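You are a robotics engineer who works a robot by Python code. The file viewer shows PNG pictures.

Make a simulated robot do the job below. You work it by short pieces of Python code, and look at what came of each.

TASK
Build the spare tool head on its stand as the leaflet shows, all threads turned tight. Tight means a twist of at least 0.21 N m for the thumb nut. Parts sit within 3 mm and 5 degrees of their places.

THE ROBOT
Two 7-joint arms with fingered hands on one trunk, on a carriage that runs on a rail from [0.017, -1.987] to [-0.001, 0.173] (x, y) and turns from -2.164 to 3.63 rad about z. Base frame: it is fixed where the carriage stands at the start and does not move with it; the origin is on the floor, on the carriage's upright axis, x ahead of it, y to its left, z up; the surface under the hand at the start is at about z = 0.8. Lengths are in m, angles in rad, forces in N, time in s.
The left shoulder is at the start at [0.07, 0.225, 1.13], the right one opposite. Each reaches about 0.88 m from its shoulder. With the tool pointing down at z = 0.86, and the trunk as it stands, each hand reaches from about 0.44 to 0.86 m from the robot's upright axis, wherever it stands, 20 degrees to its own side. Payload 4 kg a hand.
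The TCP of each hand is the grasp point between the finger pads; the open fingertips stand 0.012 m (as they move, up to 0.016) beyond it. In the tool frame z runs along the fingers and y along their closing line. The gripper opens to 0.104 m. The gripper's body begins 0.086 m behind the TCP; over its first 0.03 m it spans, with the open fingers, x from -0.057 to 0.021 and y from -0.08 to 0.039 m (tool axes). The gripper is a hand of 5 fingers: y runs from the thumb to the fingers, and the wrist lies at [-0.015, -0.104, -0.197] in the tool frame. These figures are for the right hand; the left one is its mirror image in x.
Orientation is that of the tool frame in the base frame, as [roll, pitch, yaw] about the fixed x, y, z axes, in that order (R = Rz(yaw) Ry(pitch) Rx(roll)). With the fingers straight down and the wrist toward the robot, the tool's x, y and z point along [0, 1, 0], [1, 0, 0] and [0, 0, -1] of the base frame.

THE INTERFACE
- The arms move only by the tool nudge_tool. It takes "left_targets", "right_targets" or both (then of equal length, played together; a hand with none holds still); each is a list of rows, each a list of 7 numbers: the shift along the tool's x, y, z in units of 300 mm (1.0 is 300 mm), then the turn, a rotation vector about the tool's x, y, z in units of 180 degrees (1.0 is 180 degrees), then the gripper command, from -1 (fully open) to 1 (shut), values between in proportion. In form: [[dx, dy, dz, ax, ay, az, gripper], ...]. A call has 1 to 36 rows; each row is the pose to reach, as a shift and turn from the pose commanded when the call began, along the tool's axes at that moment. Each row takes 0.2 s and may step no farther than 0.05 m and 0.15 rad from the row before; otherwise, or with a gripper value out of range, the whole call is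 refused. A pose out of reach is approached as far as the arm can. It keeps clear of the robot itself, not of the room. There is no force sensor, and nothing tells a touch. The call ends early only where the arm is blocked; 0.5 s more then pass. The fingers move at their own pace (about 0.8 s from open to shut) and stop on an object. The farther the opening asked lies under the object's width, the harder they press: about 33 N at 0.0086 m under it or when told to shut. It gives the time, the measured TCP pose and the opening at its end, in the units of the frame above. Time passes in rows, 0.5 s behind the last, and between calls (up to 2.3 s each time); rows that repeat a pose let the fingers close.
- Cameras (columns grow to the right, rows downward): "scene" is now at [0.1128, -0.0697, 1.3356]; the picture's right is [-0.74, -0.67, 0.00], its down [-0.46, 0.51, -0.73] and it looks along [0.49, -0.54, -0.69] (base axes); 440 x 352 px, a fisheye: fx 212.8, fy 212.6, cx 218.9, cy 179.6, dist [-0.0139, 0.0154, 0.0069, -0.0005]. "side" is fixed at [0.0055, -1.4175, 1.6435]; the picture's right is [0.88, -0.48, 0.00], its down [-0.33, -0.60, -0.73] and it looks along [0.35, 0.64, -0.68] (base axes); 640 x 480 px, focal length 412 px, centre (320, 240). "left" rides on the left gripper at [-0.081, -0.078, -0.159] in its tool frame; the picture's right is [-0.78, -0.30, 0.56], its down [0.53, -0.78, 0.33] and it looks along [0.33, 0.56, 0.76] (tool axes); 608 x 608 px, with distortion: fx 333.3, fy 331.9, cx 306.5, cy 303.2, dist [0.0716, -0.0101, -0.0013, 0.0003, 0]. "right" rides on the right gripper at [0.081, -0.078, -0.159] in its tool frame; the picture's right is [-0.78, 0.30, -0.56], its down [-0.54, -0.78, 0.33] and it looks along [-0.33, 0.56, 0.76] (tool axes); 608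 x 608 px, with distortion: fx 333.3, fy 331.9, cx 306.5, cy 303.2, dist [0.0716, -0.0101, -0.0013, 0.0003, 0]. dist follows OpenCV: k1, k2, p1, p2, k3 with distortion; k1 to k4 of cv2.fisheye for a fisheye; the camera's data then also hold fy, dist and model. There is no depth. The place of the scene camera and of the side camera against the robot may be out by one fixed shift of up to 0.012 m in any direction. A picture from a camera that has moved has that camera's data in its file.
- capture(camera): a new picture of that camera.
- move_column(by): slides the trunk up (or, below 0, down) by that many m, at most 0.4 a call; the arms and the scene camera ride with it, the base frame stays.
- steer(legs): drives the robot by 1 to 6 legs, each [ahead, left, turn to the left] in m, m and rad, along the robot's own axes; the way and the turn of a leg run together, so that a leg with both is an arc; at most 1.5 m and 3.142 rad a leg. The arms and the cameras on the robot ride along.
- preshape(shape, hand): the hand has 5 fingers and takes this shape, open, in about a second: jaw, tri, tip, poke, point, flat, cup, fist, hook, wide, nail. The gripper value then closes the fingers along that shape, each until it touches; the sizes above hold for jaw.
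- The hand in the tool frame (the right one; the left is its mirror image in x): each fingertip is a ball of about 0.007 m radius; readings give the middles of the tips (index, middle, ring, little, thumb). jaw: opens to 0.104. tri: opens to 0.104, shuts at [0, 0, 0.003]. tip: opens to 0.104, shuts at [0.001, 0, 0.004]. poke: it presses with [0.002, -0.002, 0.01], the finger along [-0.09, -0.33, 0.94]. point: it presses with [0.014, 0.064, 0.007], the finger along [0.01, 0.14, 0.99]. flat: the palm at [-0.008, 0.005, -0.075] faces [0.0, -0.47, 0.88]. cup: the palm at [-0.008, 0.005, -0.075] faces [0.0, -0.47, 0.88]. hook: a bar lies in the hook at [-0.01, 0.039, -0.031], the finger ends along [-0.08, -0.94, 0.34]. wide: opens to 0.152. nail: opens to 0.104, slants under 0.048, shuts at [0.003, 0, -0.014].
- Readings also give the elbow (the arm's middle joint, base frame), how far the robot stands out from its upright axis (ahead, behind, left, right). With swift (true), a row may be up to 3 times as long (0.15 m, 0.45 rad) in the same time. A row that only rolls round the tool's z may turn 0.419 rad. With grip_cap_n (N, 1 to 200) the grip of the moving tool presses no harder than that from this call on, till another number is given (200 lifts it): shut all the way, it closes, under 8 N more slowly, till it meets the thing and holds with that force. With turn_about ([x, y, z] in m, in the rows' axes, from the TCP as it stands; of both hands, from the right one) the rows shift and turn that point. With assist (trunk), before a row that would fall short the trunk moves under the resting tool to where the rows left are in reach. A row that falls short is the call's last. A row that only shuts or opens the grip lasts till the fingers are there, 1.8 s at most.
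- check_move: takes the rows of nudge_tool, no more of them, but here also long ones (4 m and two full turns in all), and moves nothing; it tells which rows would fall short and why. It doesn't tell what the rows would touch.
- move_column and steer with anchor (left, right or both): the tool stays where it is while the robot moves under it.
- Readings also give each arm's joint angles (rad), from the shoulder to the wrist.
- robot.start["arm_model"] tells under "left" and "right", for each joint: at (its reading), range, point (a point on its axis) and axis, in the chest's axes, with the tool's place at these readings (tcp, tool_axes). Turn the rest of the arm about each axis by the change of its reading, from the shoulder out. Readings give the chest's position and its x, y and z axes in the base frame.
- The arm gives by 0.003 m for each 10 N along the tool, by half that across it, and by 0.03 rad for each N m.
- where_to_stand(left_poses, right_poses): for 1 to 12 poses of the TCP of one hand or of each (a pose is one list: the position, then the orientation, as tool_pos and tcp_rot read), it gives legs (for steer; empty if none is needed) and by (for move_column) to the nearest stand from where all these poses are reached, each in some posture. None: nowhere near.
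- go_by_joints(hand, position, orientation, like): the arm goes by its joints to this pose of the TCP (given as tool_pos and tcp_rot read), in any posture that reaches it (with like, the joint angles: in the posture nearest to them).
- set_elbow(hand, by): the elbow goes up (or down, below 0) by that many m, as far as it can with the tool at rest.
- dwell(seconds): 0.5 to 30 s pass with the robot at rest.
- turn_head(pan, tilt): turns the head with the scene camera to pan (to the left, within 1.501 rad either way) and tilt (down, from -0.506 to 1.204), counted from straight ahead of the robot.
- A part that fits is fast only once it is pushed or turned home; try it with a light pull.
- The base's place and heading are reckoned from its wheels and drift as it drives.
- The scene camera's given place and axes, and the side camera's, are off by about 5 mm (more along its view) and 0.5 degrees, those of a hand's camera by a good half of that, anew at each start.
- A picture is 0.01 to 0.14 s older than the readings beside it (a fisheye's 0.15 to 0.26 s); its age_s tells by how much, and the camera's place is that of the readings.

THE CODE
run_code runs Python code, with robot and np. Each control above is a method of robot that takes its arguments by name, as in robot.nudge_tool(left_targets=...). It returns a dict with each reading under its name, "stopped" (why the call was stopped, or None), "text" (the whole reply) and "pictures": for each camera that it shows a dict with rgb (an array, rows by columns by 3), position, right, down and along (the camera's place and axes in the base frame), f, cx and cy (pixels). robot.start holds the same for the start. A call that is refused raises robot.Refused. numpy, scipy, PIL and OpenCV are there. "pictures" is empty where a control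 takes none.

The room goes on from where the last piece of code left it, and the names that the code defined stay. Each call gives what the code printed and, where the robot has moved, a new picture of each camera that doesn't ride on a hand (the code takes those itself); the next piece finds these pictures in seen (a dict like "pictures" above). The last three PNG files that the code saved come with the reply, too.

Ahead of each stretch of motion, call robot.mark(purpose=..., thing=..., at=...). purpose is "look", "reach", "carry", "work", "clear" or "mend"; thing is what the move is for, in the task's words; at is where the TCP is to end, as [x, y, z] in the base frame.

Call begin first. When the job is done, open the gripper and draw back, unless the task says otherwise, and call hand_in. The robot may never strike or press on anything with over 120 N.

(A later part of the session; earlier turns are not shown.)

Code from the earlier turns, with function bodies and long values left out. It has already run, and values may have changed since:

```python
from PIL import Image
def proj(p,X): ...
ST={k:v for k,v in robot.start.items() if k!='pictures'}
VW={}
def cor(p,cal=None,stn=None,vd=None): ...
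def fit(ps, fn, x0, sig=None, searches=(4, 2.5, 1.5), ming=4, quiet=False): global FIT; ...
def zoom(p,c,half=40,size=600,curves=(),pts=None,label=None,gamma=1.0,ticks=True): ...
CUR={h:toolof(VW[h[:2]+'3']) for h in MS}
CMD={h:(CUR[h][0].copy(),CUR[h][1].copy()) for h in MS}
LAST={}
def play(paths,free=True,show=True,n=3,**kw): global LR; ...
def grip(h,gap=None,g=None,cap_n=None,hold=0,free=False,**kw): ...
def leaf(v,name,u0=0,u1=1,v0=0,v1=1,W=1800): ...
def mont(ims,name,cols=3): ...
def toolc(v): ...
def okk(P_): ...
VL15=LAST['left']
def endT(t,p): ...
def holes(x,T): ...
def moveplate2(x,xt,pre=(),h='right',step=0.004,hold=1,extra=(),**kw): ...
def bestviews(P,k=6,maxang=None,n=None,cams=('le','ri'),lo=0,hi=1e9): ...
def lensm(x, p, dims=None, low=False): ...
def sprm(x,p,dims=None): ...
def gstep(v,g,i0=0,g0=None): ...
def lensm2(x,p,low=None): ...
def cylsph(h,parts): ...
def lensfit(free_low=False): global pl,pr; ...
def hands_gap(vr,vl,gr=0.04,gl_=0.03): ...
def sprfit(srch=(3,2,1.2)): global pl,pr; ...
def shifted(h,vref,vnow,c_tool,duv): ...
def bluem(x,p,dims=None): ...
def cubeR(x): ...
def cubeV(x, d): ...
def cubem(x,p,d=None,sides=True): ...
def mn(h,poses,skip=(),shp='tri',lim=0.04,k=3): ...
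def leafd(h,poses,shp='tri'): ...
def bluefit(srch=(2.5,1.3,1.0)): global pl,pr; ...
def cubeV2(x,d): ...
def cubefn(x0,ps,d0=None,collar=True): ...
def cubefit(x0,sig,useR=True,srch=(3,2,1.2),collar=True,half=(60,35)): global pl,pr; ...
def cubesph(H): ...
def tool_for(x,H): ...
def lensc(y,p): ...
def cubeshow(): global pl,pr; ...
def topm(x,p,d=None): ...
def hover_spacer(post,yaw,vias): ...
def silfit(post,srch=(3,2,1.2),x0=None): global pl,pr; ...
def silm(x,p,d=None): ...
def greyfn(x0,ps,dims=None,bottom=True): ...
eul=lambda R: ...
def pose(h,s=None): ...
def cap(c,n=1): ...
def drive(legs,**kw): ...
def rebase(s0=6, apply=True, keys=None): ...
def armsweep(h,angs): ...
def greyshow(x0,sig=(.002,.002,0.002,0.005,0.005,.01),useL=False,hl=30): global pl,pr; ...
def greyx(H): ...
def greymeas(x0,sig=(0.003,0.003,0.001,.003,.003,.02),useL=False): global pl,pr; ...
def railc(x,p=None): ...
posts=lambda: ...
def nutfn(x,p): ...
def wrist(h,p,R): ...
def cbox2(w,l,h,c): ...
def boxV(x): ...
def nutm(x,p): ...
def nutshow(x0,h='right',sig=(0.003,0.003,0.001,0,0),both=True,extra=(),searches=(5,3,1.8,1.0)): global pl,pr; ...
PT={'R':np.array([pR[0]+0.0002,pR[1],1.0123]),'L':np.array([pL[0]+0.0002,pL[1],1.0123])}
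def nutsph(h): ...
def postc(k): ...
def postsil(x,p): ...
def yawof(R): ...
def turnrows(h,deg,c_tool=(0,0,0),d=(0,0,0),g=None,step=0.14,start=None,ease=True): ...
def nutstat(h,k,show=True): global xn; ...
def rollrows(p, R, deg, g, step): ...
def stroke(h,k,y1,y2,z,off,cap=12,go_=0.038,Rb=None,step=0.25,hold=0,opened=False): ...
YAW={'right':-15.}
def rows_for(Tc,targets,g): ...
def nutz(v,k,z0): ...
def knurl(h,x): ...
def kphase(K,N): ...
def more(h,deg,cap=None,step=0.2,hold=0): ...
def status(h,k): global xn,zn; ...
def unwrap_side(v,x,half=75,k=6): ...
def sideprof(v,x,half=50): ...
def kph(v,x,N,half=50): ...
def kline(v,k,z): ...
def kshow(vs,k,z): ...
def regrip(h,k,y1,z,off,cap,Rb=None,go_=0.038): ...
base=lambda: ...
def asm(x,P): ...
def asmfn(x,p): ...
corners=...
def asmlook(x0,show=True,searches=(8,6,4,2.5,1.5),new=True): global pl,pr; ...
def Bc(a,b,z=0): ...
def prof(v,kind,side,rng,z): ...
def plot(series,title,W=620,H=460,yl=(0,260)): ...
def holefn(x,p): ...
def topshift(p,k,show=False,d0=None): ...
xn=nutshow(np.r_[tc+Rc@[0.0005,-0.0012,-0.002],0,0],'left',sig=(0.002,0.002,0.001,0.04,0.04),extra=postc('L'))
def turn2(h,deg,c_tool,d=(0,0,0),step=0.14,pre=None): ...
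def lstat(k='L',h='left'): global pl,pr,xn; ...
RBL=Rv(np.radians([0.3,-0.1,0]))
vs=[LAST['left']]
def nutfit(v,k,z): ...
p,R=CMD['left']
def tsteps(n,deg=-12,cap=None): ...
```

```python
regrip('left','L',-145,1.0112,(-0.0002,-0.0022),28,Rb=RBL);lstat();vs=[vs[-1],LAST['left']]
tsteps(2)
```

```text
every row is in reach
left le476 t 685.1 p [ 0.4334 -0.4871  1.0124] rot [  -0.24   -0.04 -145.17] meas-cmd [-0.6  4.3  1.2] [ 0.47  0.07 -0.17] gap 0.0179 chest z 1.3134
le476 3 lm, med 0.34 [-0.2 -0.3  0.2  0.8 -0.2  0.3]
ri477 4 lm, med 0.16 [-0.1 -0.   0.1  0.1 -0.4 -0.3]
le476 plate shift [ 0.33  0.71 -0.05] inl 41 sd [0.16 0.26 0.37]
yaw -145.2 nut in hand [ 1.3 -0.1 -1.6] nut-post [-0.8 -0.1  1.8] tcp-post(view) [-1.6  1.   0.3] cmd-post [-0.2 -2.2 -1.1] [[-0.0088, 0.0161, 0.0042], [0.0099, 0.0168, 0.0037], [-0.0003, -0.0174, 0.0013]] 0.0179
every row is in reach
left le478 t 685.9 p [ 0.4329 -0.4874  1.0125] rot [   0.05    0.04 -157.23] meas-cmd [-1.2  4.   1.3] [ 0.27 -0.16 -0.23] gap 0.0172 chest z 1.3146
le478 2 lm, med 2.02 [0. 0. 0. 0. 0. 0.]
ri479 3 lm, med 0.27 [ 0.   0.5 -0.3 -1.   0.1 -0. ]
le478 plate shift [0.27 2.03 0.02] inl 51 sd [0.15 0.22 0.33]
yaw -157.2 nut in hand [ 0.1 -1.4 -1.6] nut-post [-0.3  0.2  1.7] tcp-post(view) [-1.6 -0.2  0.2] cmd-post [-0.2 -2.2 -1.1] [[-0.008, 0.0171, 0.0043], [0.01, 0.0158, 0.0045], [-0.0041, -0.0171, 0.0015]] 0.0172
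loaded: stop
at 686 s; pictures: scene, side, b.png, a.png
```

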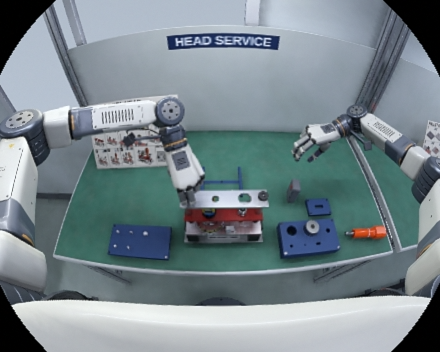

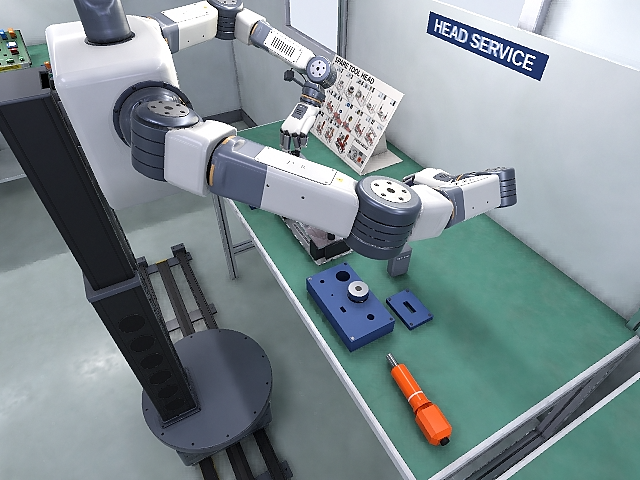

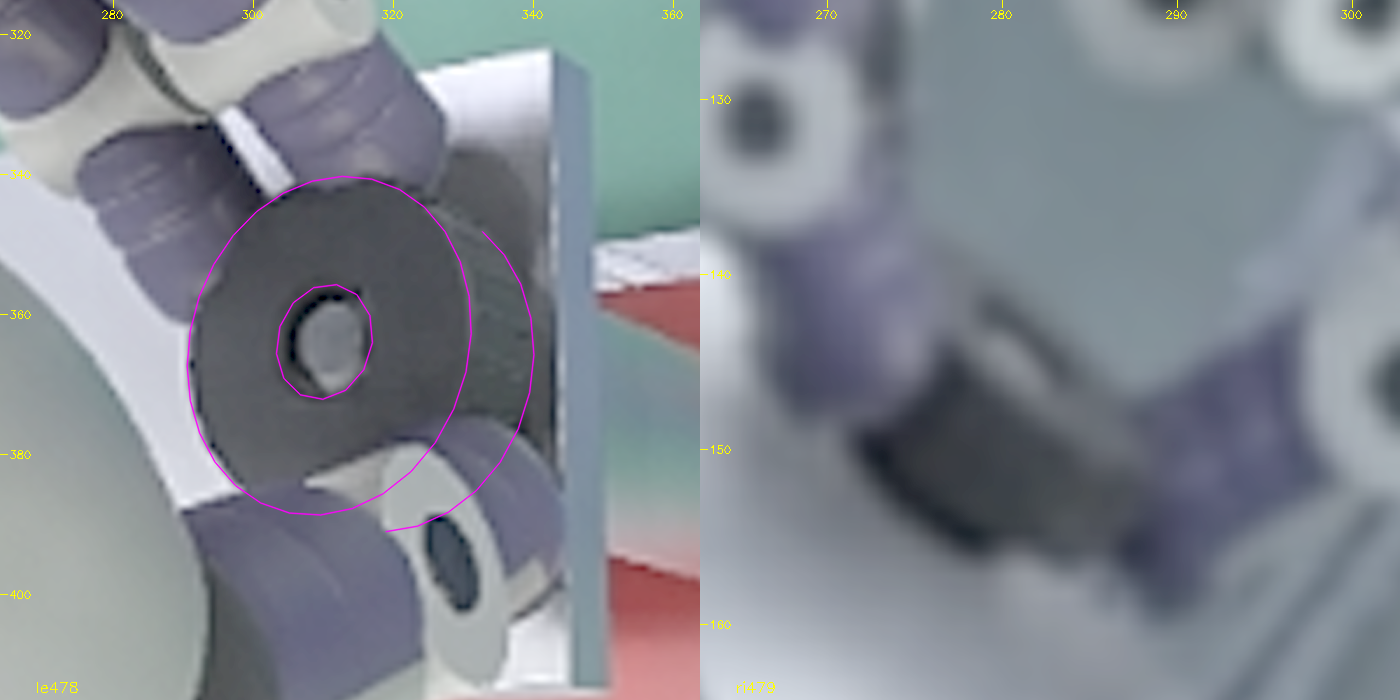

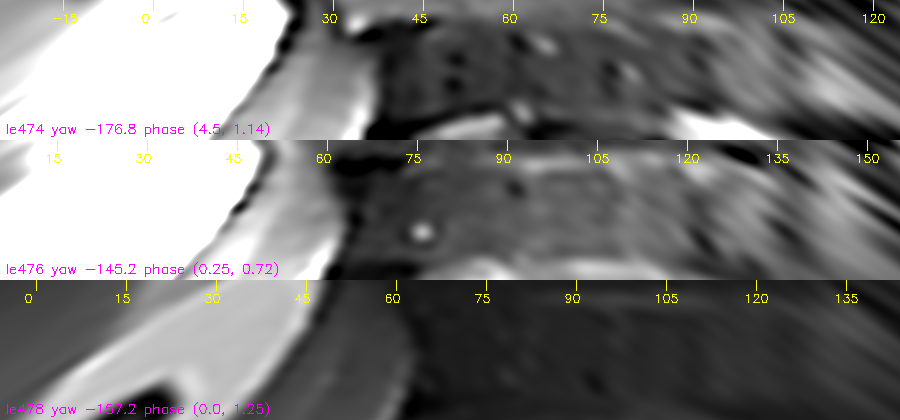

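```python
tsteps(1,-8,cap=33)
mont([zoom(cor(v),np.array([322,362.]),32,640,gamma=0.45) for v in vs[-3:]],'c.png',3)
```

```text
every row is in reach
left le480 t 686.8 p [ 0.4331 -0.484   1.013 ] rot [   0.      0.   -165.06] meas-cmd [-0.9  7.4  1.8] [ 0.3  -0.1  -0.06] gap 0.0144 chest z 1.3111
le480 2 lm, med 2.47 [0. 0. 0. 0. 0. 0.]
ri481 3 lm, med 0.36 [ 0.2  0.7 -0.  -1.2  0.4 -0.5]
le480 plate shift [ 1.08  1.34 -0.12] inl 44 sd [0.15 0.22 0.37]
yaw -165.1 nut in hand [ 4.2 -1.  -1.1] nut-post [-0.2  0.1  1.9] tcp-post(view) [-2.2  3.9  0.8] cmd-post [-0.2 -2.2 -1.1] [[-0.0094, 0.0127, 0.0036], [0.0038, 0.0187, 0.0041], [-0.0025, -0.0158, 0.0028]] 0.0144
loaded: stop
at 687 s; pictures: scene, side, b.png, a.png, c.png
```

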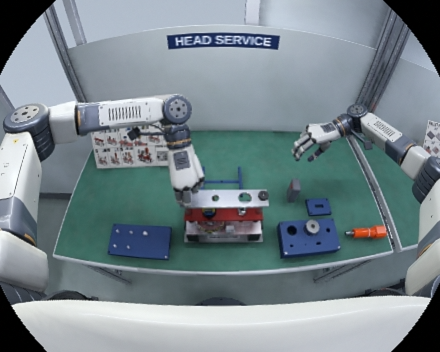

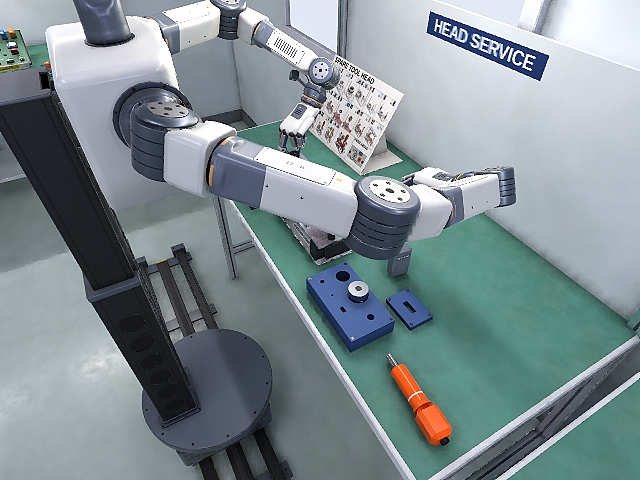

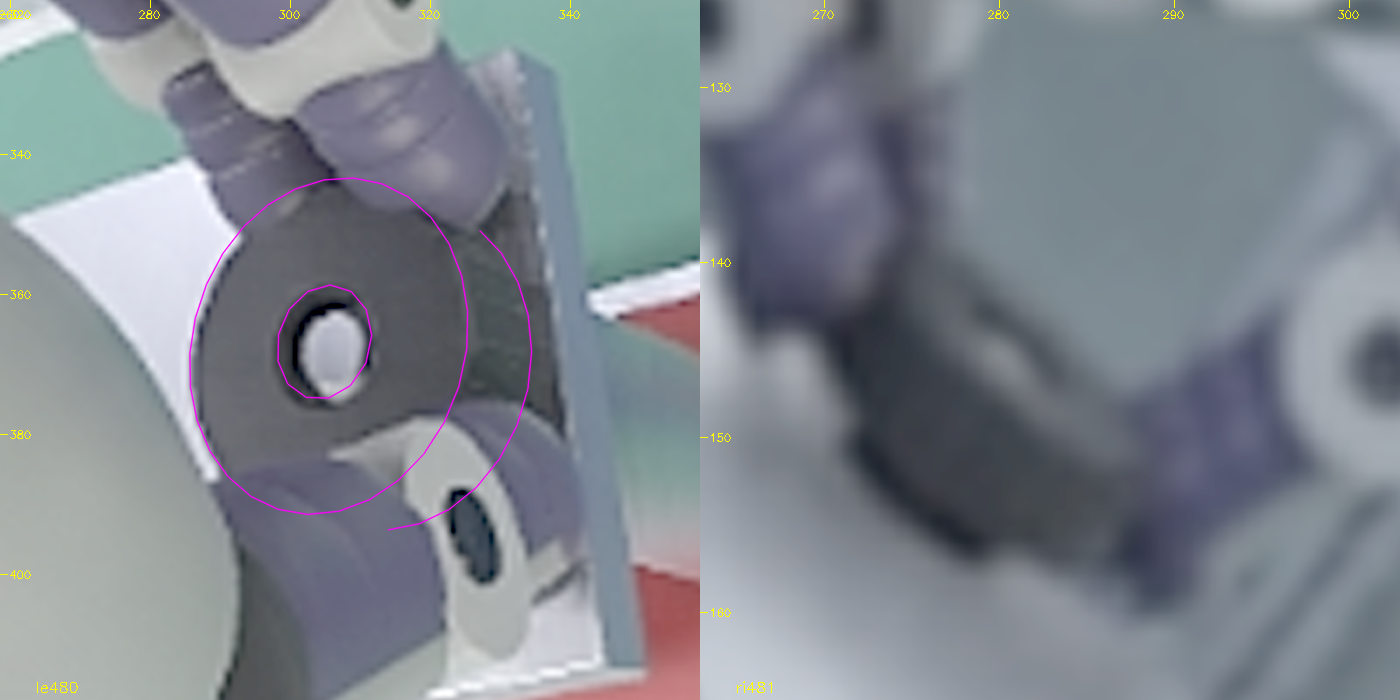

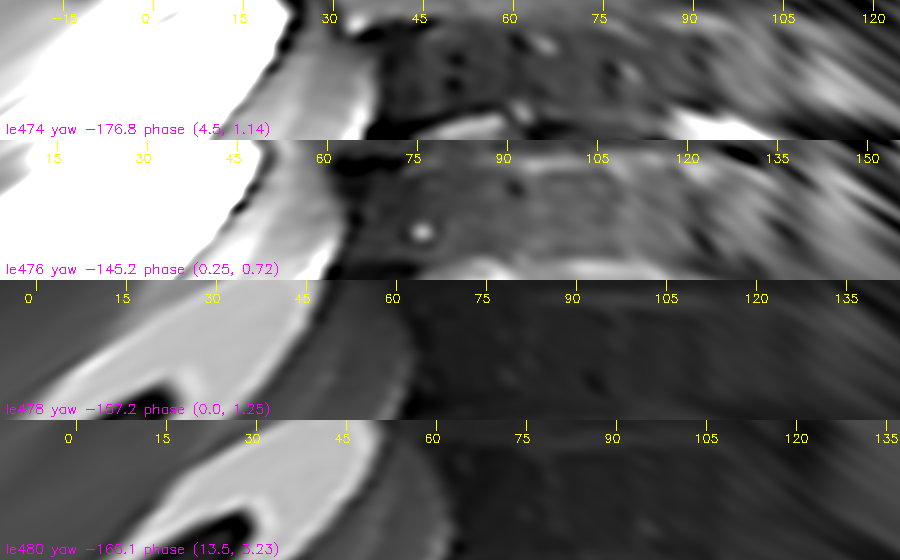

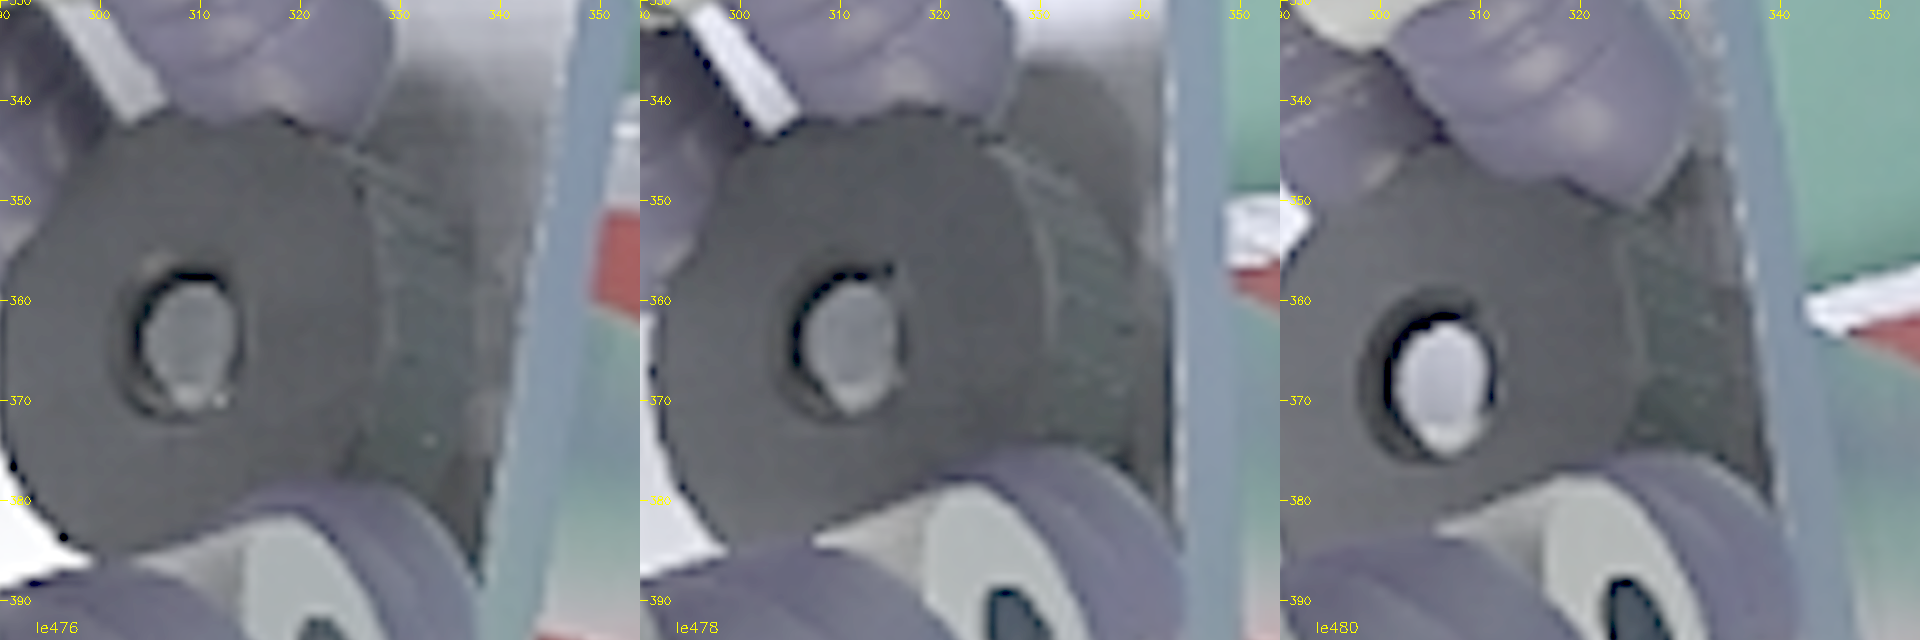

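```python
import inspect
robot.mark(purpose="clear",thing="left thumb nut",at=[0.435,-0.489,1.07])
grip('left',gap=0.048,cap_n=10)
print(ST['left_finger_gap'],ST['left_tool_pos'],CUR['left'][0])
from PIL import Image
Image.fromarray(VW[LAST['left']]['rgb']).save('l.png') if 'rgb' in VW[LAST['left']] else print(VW[LAST['left']].keys())
```

```text
left le482 t 688.4 p [ 0.4326 -0.4873  1.0124] rot [   0.11    0.01 -165.28] meas-cmd [-1.4  4.1  1.2] [ 0.19 -0.14 -0.28] gap 0.0492 chest z 1.3107
 tips [[-0.0084, 0.0321, 0.0052], [0.0089, 0.0317, 0.0036], [0.0249, -0.0072, -0.0574], [0.0373, -0.0076, -0.0622], [-0.0003, -0.0332, 0.0027]]
0.0492 [0.4333, -0.4906, 1.0131] [ 0.4326 -0.4873  1.0124]
at 688 s; pictures: scene, side, l.png
```

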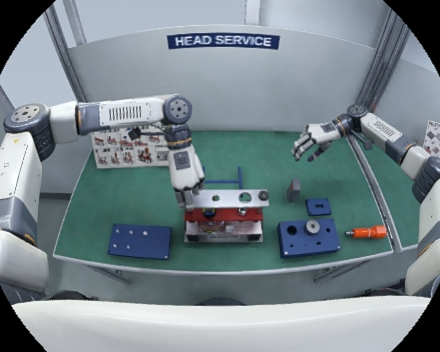

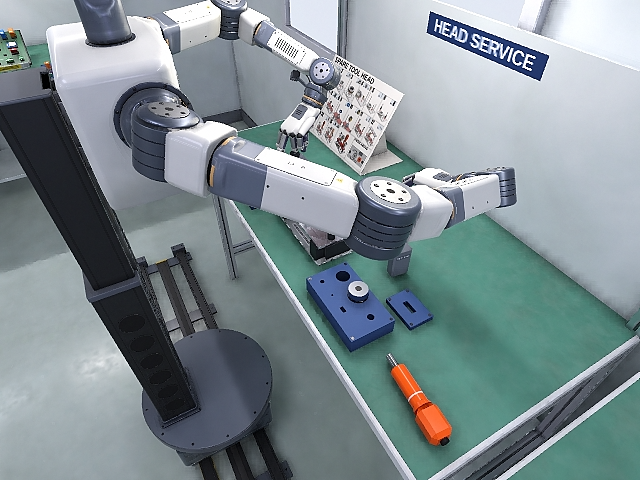

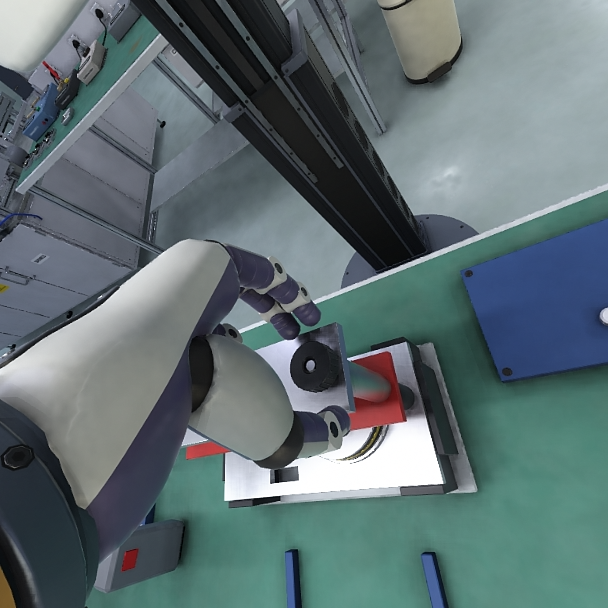

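```python
xa=asmlook(np.zeros(6));
try: corners(xa)
except Exception as e: print(e,xa)
```

```text
le483 2 lm, med 1.61 [0. 0. 0. 0. 0. 0.]
ri484 4 lm, med 0.19 [ 0.2  0.3  0.1 -0.5  0.3 -0.5]
fit [-0.0002  0.0007 -0.0008  0.     -0.0014 -0.0016] sd [0.09 0.15 0.12 0.97 1.   0.99] inl 236/480 med 0.25
[-0.2  0.7 -0.8] [ 0.   -0.08 -0.09]
FL [ 0.   0.8 -0.9] BL [ 0.   0.6 -0.7] FR [-0.4  0.8 -0.9] BR [-0.4  0.6 -0.7] nut moved [-0.5  0.8 -0.8]
FL [ 0.   0.8 -0.9] BL [ 0.   0.6 -0.7] FR [-0.4  0.8 -0.9] BR [-0.4  0.6 -0.7] nut moved [-0.5  0.8 -0.8]
at 688 s; pictures: a.png
```

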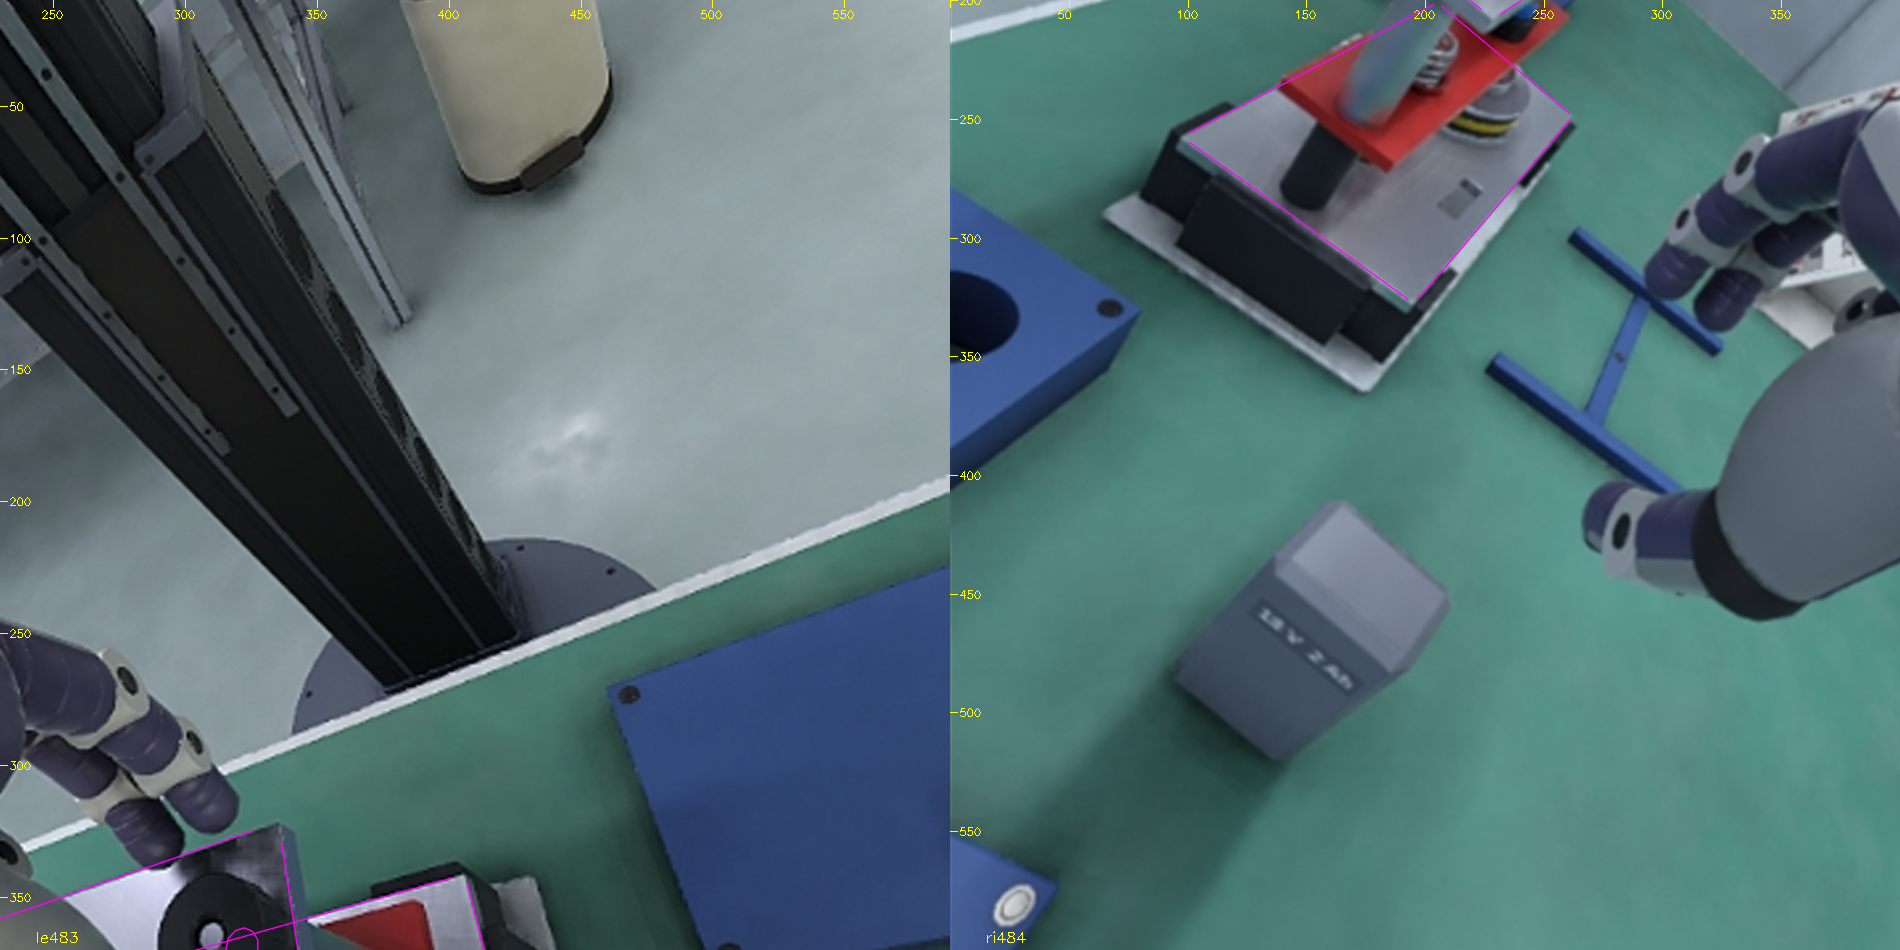

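```python
leaf(VL15,'leaf_all.png',0,1,0,1,1800)
leaf(VL15,'leaf_b.png',0.55,1,0.62,1,1800)
```

```text
at 688 s; pictures: leaf_all.png, leaf_b.png
```

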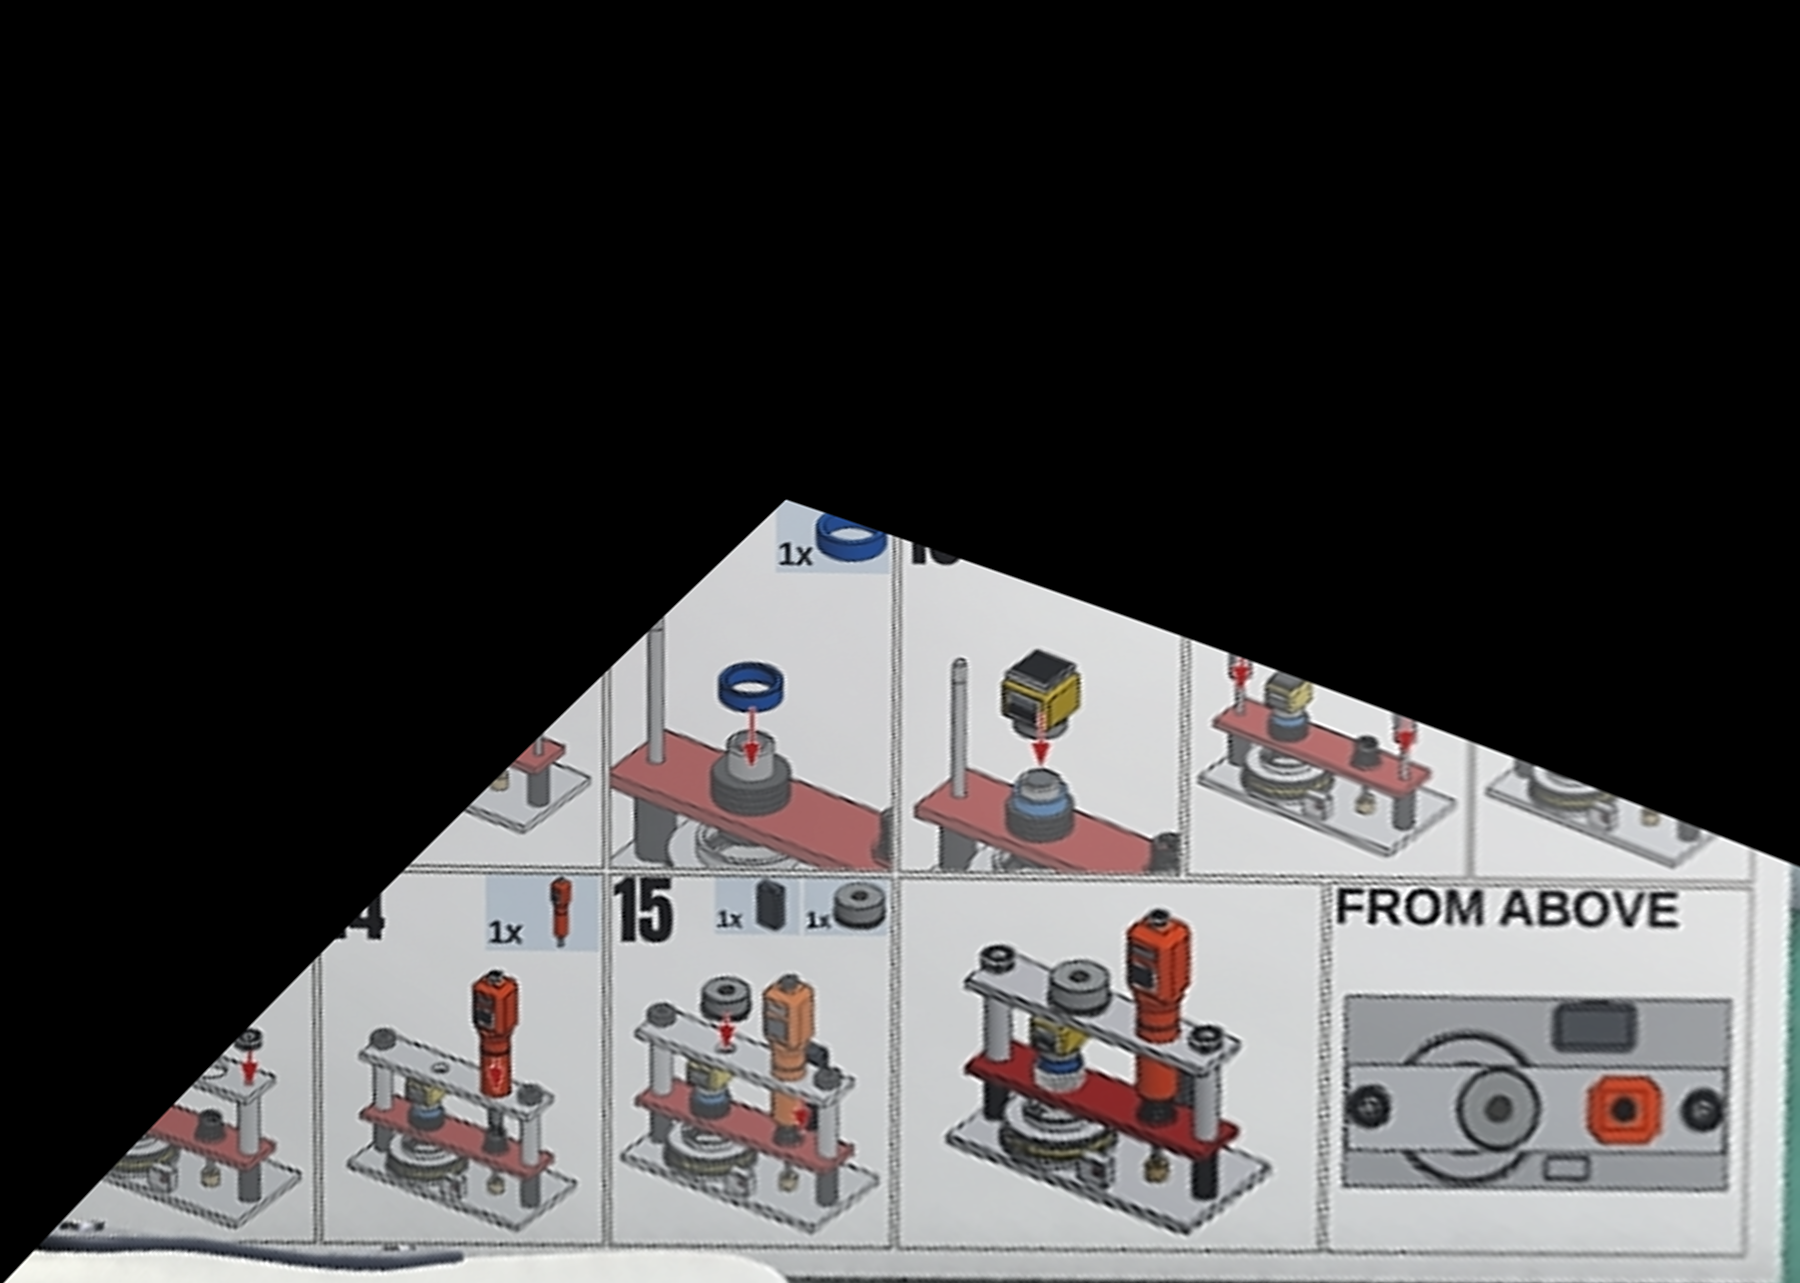

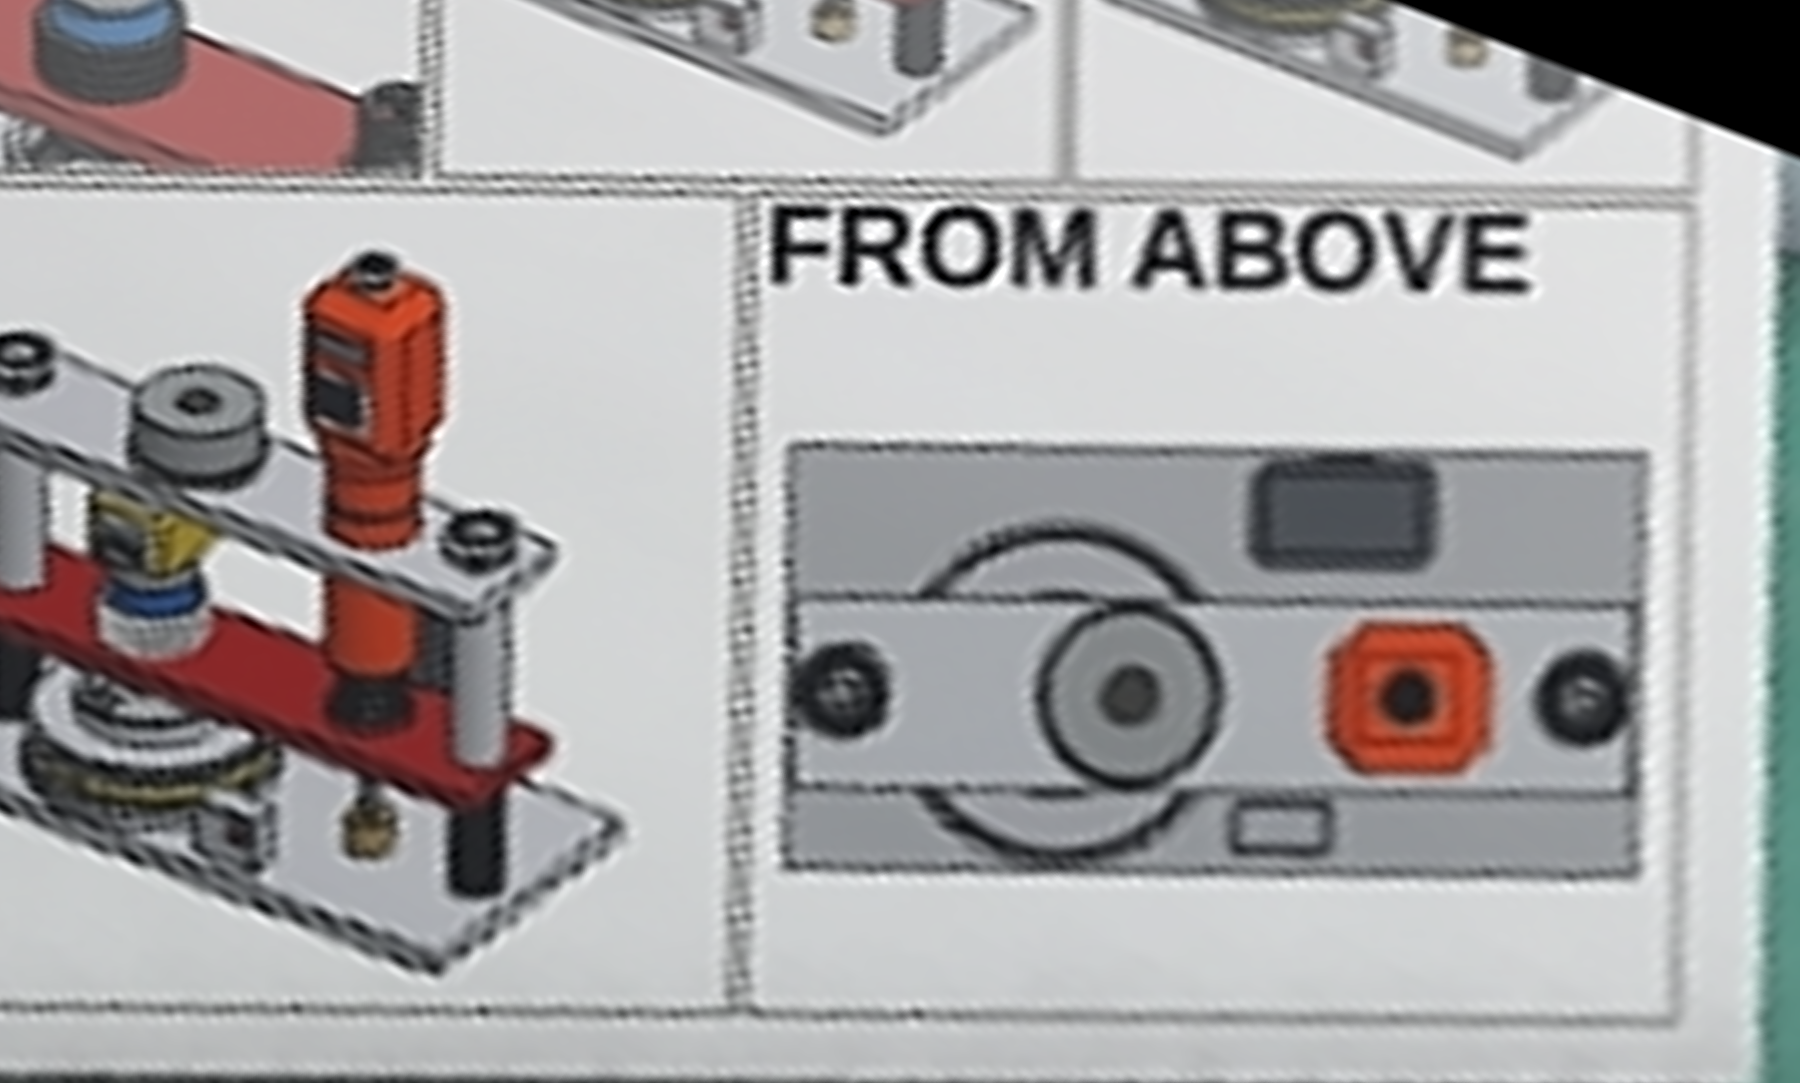

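```python
Pd=np.array([0.37,-1.18,0.82])
bv=bestviews(Pd,12,cams=('le','ri','sc','si'));print(bv)
print([k for k in VW if not k.startswith(('le','ri'))][:60])
```

```text
['ri40', 'ri39', 'ri3', 'ri25', 'le179', 'ri437', 'ri418', 'ri438', 'ri385', 'ri402', 'ri422', 'ri1']
['sc0', 'si0', 'sc1', 'sc3', 'sc80', 'si80', 'si145', 'sc146', 'si149', 'si152', 'si155', 'si158', 'si163']
at 688 s; pictures: none, as the robot has not moved
```

```python
ims=[]
for v in ['ri40','ri39','ri3','ri25','le179','ri1','sc0','si0','sc146']:
    p=cor(v);L=np.linalg.norm(p['position']-Pd);f=p.get('f',333)
    print(v,p['position'].round(3),round(L,3),proj(p,Pd[None]).round())
    ims.append(zoom(p,Pd,half=0.15*f/L,size=620,label=v))
mont(ims,'a.png',3)
```

```text
ri40 [ 0.25  -0.836  1.02 ] 0.416 [[496. 482.]]
ri39 [ 0.25  -0.834  1.053] 0.434 [[464. 480.]]
ri3 [ 0.321 -0.96   1.345] 0.571 [[234. 473.]]
ri25 [ 0.321 -0.96   1.43 ] 0.65 [[214. 471.]]
le179 [ 0.377 -0.668  1.224] 0.652 [[574. 178.]]
ri1 [ 0.319 -0.59   1.246] 0.729 [[456. 566.]]
sc0 [ 0.117 -0.064  1.331] 1.253 [[320. 125.]]
si0 [ 0.007 -1.419  1.636] 0.925 [[420. 402.]]
sc146 [ 0.134 -0.586  1.5  ] 0.934 [[369. 231.]]
at 688 s; pictures: a.png
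```

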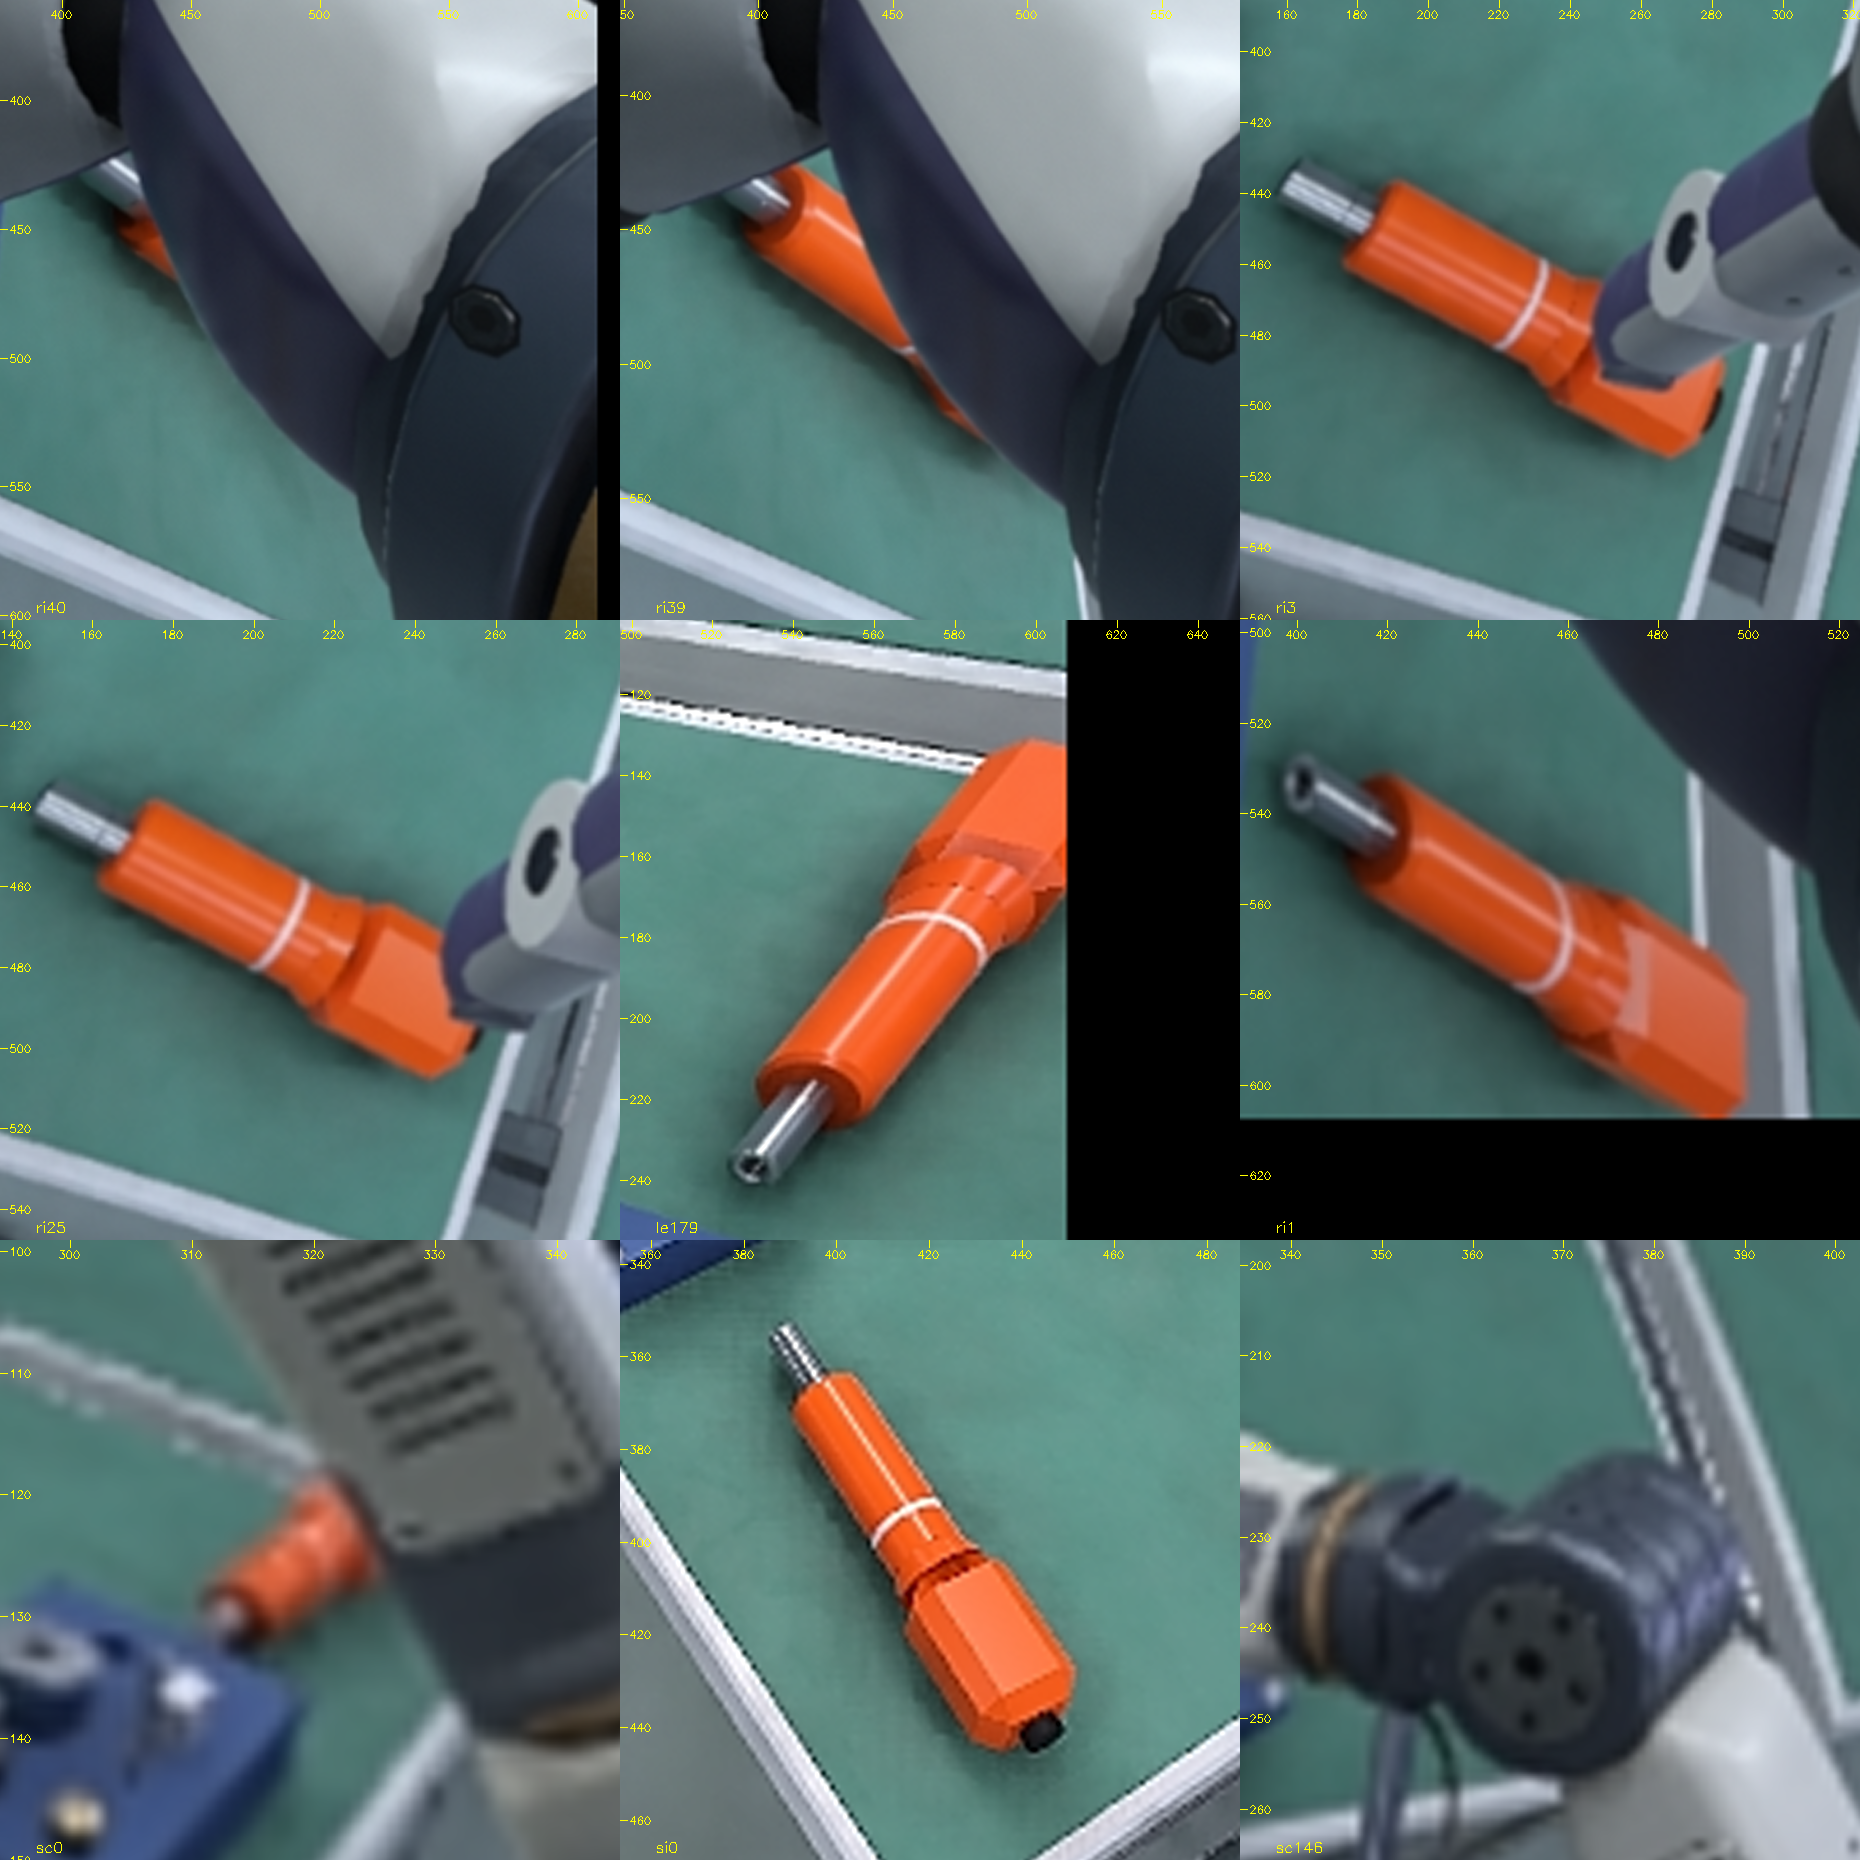

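```python
Ph=np.array([0.38,-1.235,0.82])
o=[]
for v in VW:
    if v[:2] not in('le','ri'): continue
    try: p=cor(v)
    except: continue
    d=Ph-p['position'];L=np.linalg.norm(d)
    if d@p['along']<0.5*L: continue
    u=proj(p,Ph[None])[0]
    if not(0<u[0]<607 and 0<u[1]<607): continue
    y0,x0=int(u[1]),int(u[0]);w=p['rgb'][max(0,y0-12):y0+12,max(0,x0-12):x0+12].astype(float)
    fr=((w[...,0]>1.5*w[...,1])&(w[...,0]>100)).mean()
    if fr>0.1: o.append((-d[0]/L,v,L,fr,p['position'].round(3)))
o.sort(key=lambda t:-t[0])
for t in o[:25]: print(t)
sel=[];seen_=[]
for t in o:
    if any(np.linalg.norm(t[4]-s)<0.03 for s in seen_): continue
    seen_.append(t[4]);sel.append(t)
mont([zoom(cor(t[1]),Pd+[0,-0.02,0],half=0.11*333/t[2],size=620,label=t[1]) for t in sel[:6]],'a.png',3)
```

```text
(np.float64(0.12102294260198584), 'le203', np.float64(1.0691730757646771), np.float64(0.4045138888888889), array([ 0.509, -0.227,  1.151]))
(np.float64(0.12098657561478877), 'le207', np.float64(1.069252605678219), np.float64(0.4131944444444444), array([ 0.509, -0.226,  1.151]))
(np.float64(0.12097612256988802), 'le205', np.float64(1.0692704509114073), np.float64(0.484375), array([ 0.509, -0.226,  1.151]))
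(np.float64(0.12097117886821777), 'le209', np.float64(1.0694266783834185), np.float64(0.5034722222222222), array([ 0.509, -0.226,  1.151]))
(np.float64(0.12097019739950388), 'le211', np.float64(1.069339838803062), np.float64(0.5052083333333334), array([ 0.509, -0.226,  1.151]))
(np.float64(0.12090406733128616), 'le219', np.float64(1.0690215578872786), np.float64(0.1892361111111111), array([ 0.509, -0.227,  1.151]))
(np.float64(0.12087635475215723), 'le215', np.float64(1.0691216428861996), np.float64(0.3125), array([ 0.509, -0.227,  1.151]))
(np.float64(0.12078292090745718), 'le213', np.float64(1.069461775527649), np.float64(0.4756944444444444), array([ 0.509, -0.226,  1.151]))
(np.float64(0.12072915125174986), 'le221', np.float64(1.0693210752516538), np.float64(0.19618055555555555), array([ 0.509, -0.226,  1.151]))
(np.float64(0.11895750038200956), 'le356', np.float64(1.0706688653586438), np.float64(0.21875), array([ 0.507, -0.225,  1.153]))
(np.float64(0.11891509299168543), 'le354', np.float64(1.0706159237678015), np.float64(0.22395833333333334), array([ 0.507, -0.225,  1.153]))
(np.float64(0.11791401892680836), 'le309', np.float64(1.0719301823491114), np.float64(0.18055555555555555), array([ 0.506, -0.224,  1.153]))
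(np.float64(0.05658921242261069), 'le466', np.float64(0.9279847799514592), np.float64(0.5451388888888888), array([ 0.433, -0.378,  1.171]))
(np.float64(0.0215505286197429), 'ri418', np.float64(0.7256247732386184), np.float64(0.19618055555555555), array([ 0.396, -0.619,  1.203]))
(np.float64(0.02128103495403771), 'ri420', np.float64(0.7257955374561789), np.float64(0.2204861111111111), array([ 0.395, -0.619,  1.203]))
(np.float64(0.019901989992900666), 'ri422', np.float64(0.740937789573623), np.float64(0.6163194444444444), array([ 0.395, -0.62 ,  1.233]))
(np.float64(-0.004966867364486499), 'le179', np.float64(0.6962492493057437), np.float64(0.6979166666666666), array([ 0.377, -0.668,  1.224]))
(np.float64(-0.012478116789860366), 'le177', np.float64(0.7065348642570781), np.float64(0.7152777777777778), array([ 0.371, -0.665,  1.237]))
(np.float64(-0.015150059496543928), 'ri438', np.float64(0.7278497154700683), np.float64(0.7326388888888888), array([ 0.369, -0.625,  1.216]))
(np.float64(-0.01534782384315133), 'ri440', np.float64(0.7279022463185266), np.float64(0.7118055555555556), array([ 0.369, -0.625,  1.217]))
(np.float64(-0.025028694799832236), 'ri436', np.float64(0.717631744371281), np.float64(0.5885416666666666), array([ 0.362, -0.609,  1.17 ]))
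(np.float64(-0.025389176576355525), 'ri434', np.float64(0.7175546142458255), np.float64(0.5503472222222222), array([ 0.362, -0.609,  1.169]))
(np.float64(-0.02674054407307068), 'ri437', np.float64(0.7152824551731283), np.float64(0.5885416666666666), array([ 0.361, -0.612,  1.171]))
(np.float64(-0.02768159886808958), 'ri425', np.float64(0.7200327006374341), np.float64(0.7847222222222222), array([ 0.36 , -0.609,  1.176]))
(np.float64(-0.02800730195128231), 'ri427', np.float64(0.7201358318241442), np.float64(0.7430555555555556), array([ 0.36 , -0.609,  1.176]))
at 688 s; pictures: a.png
```

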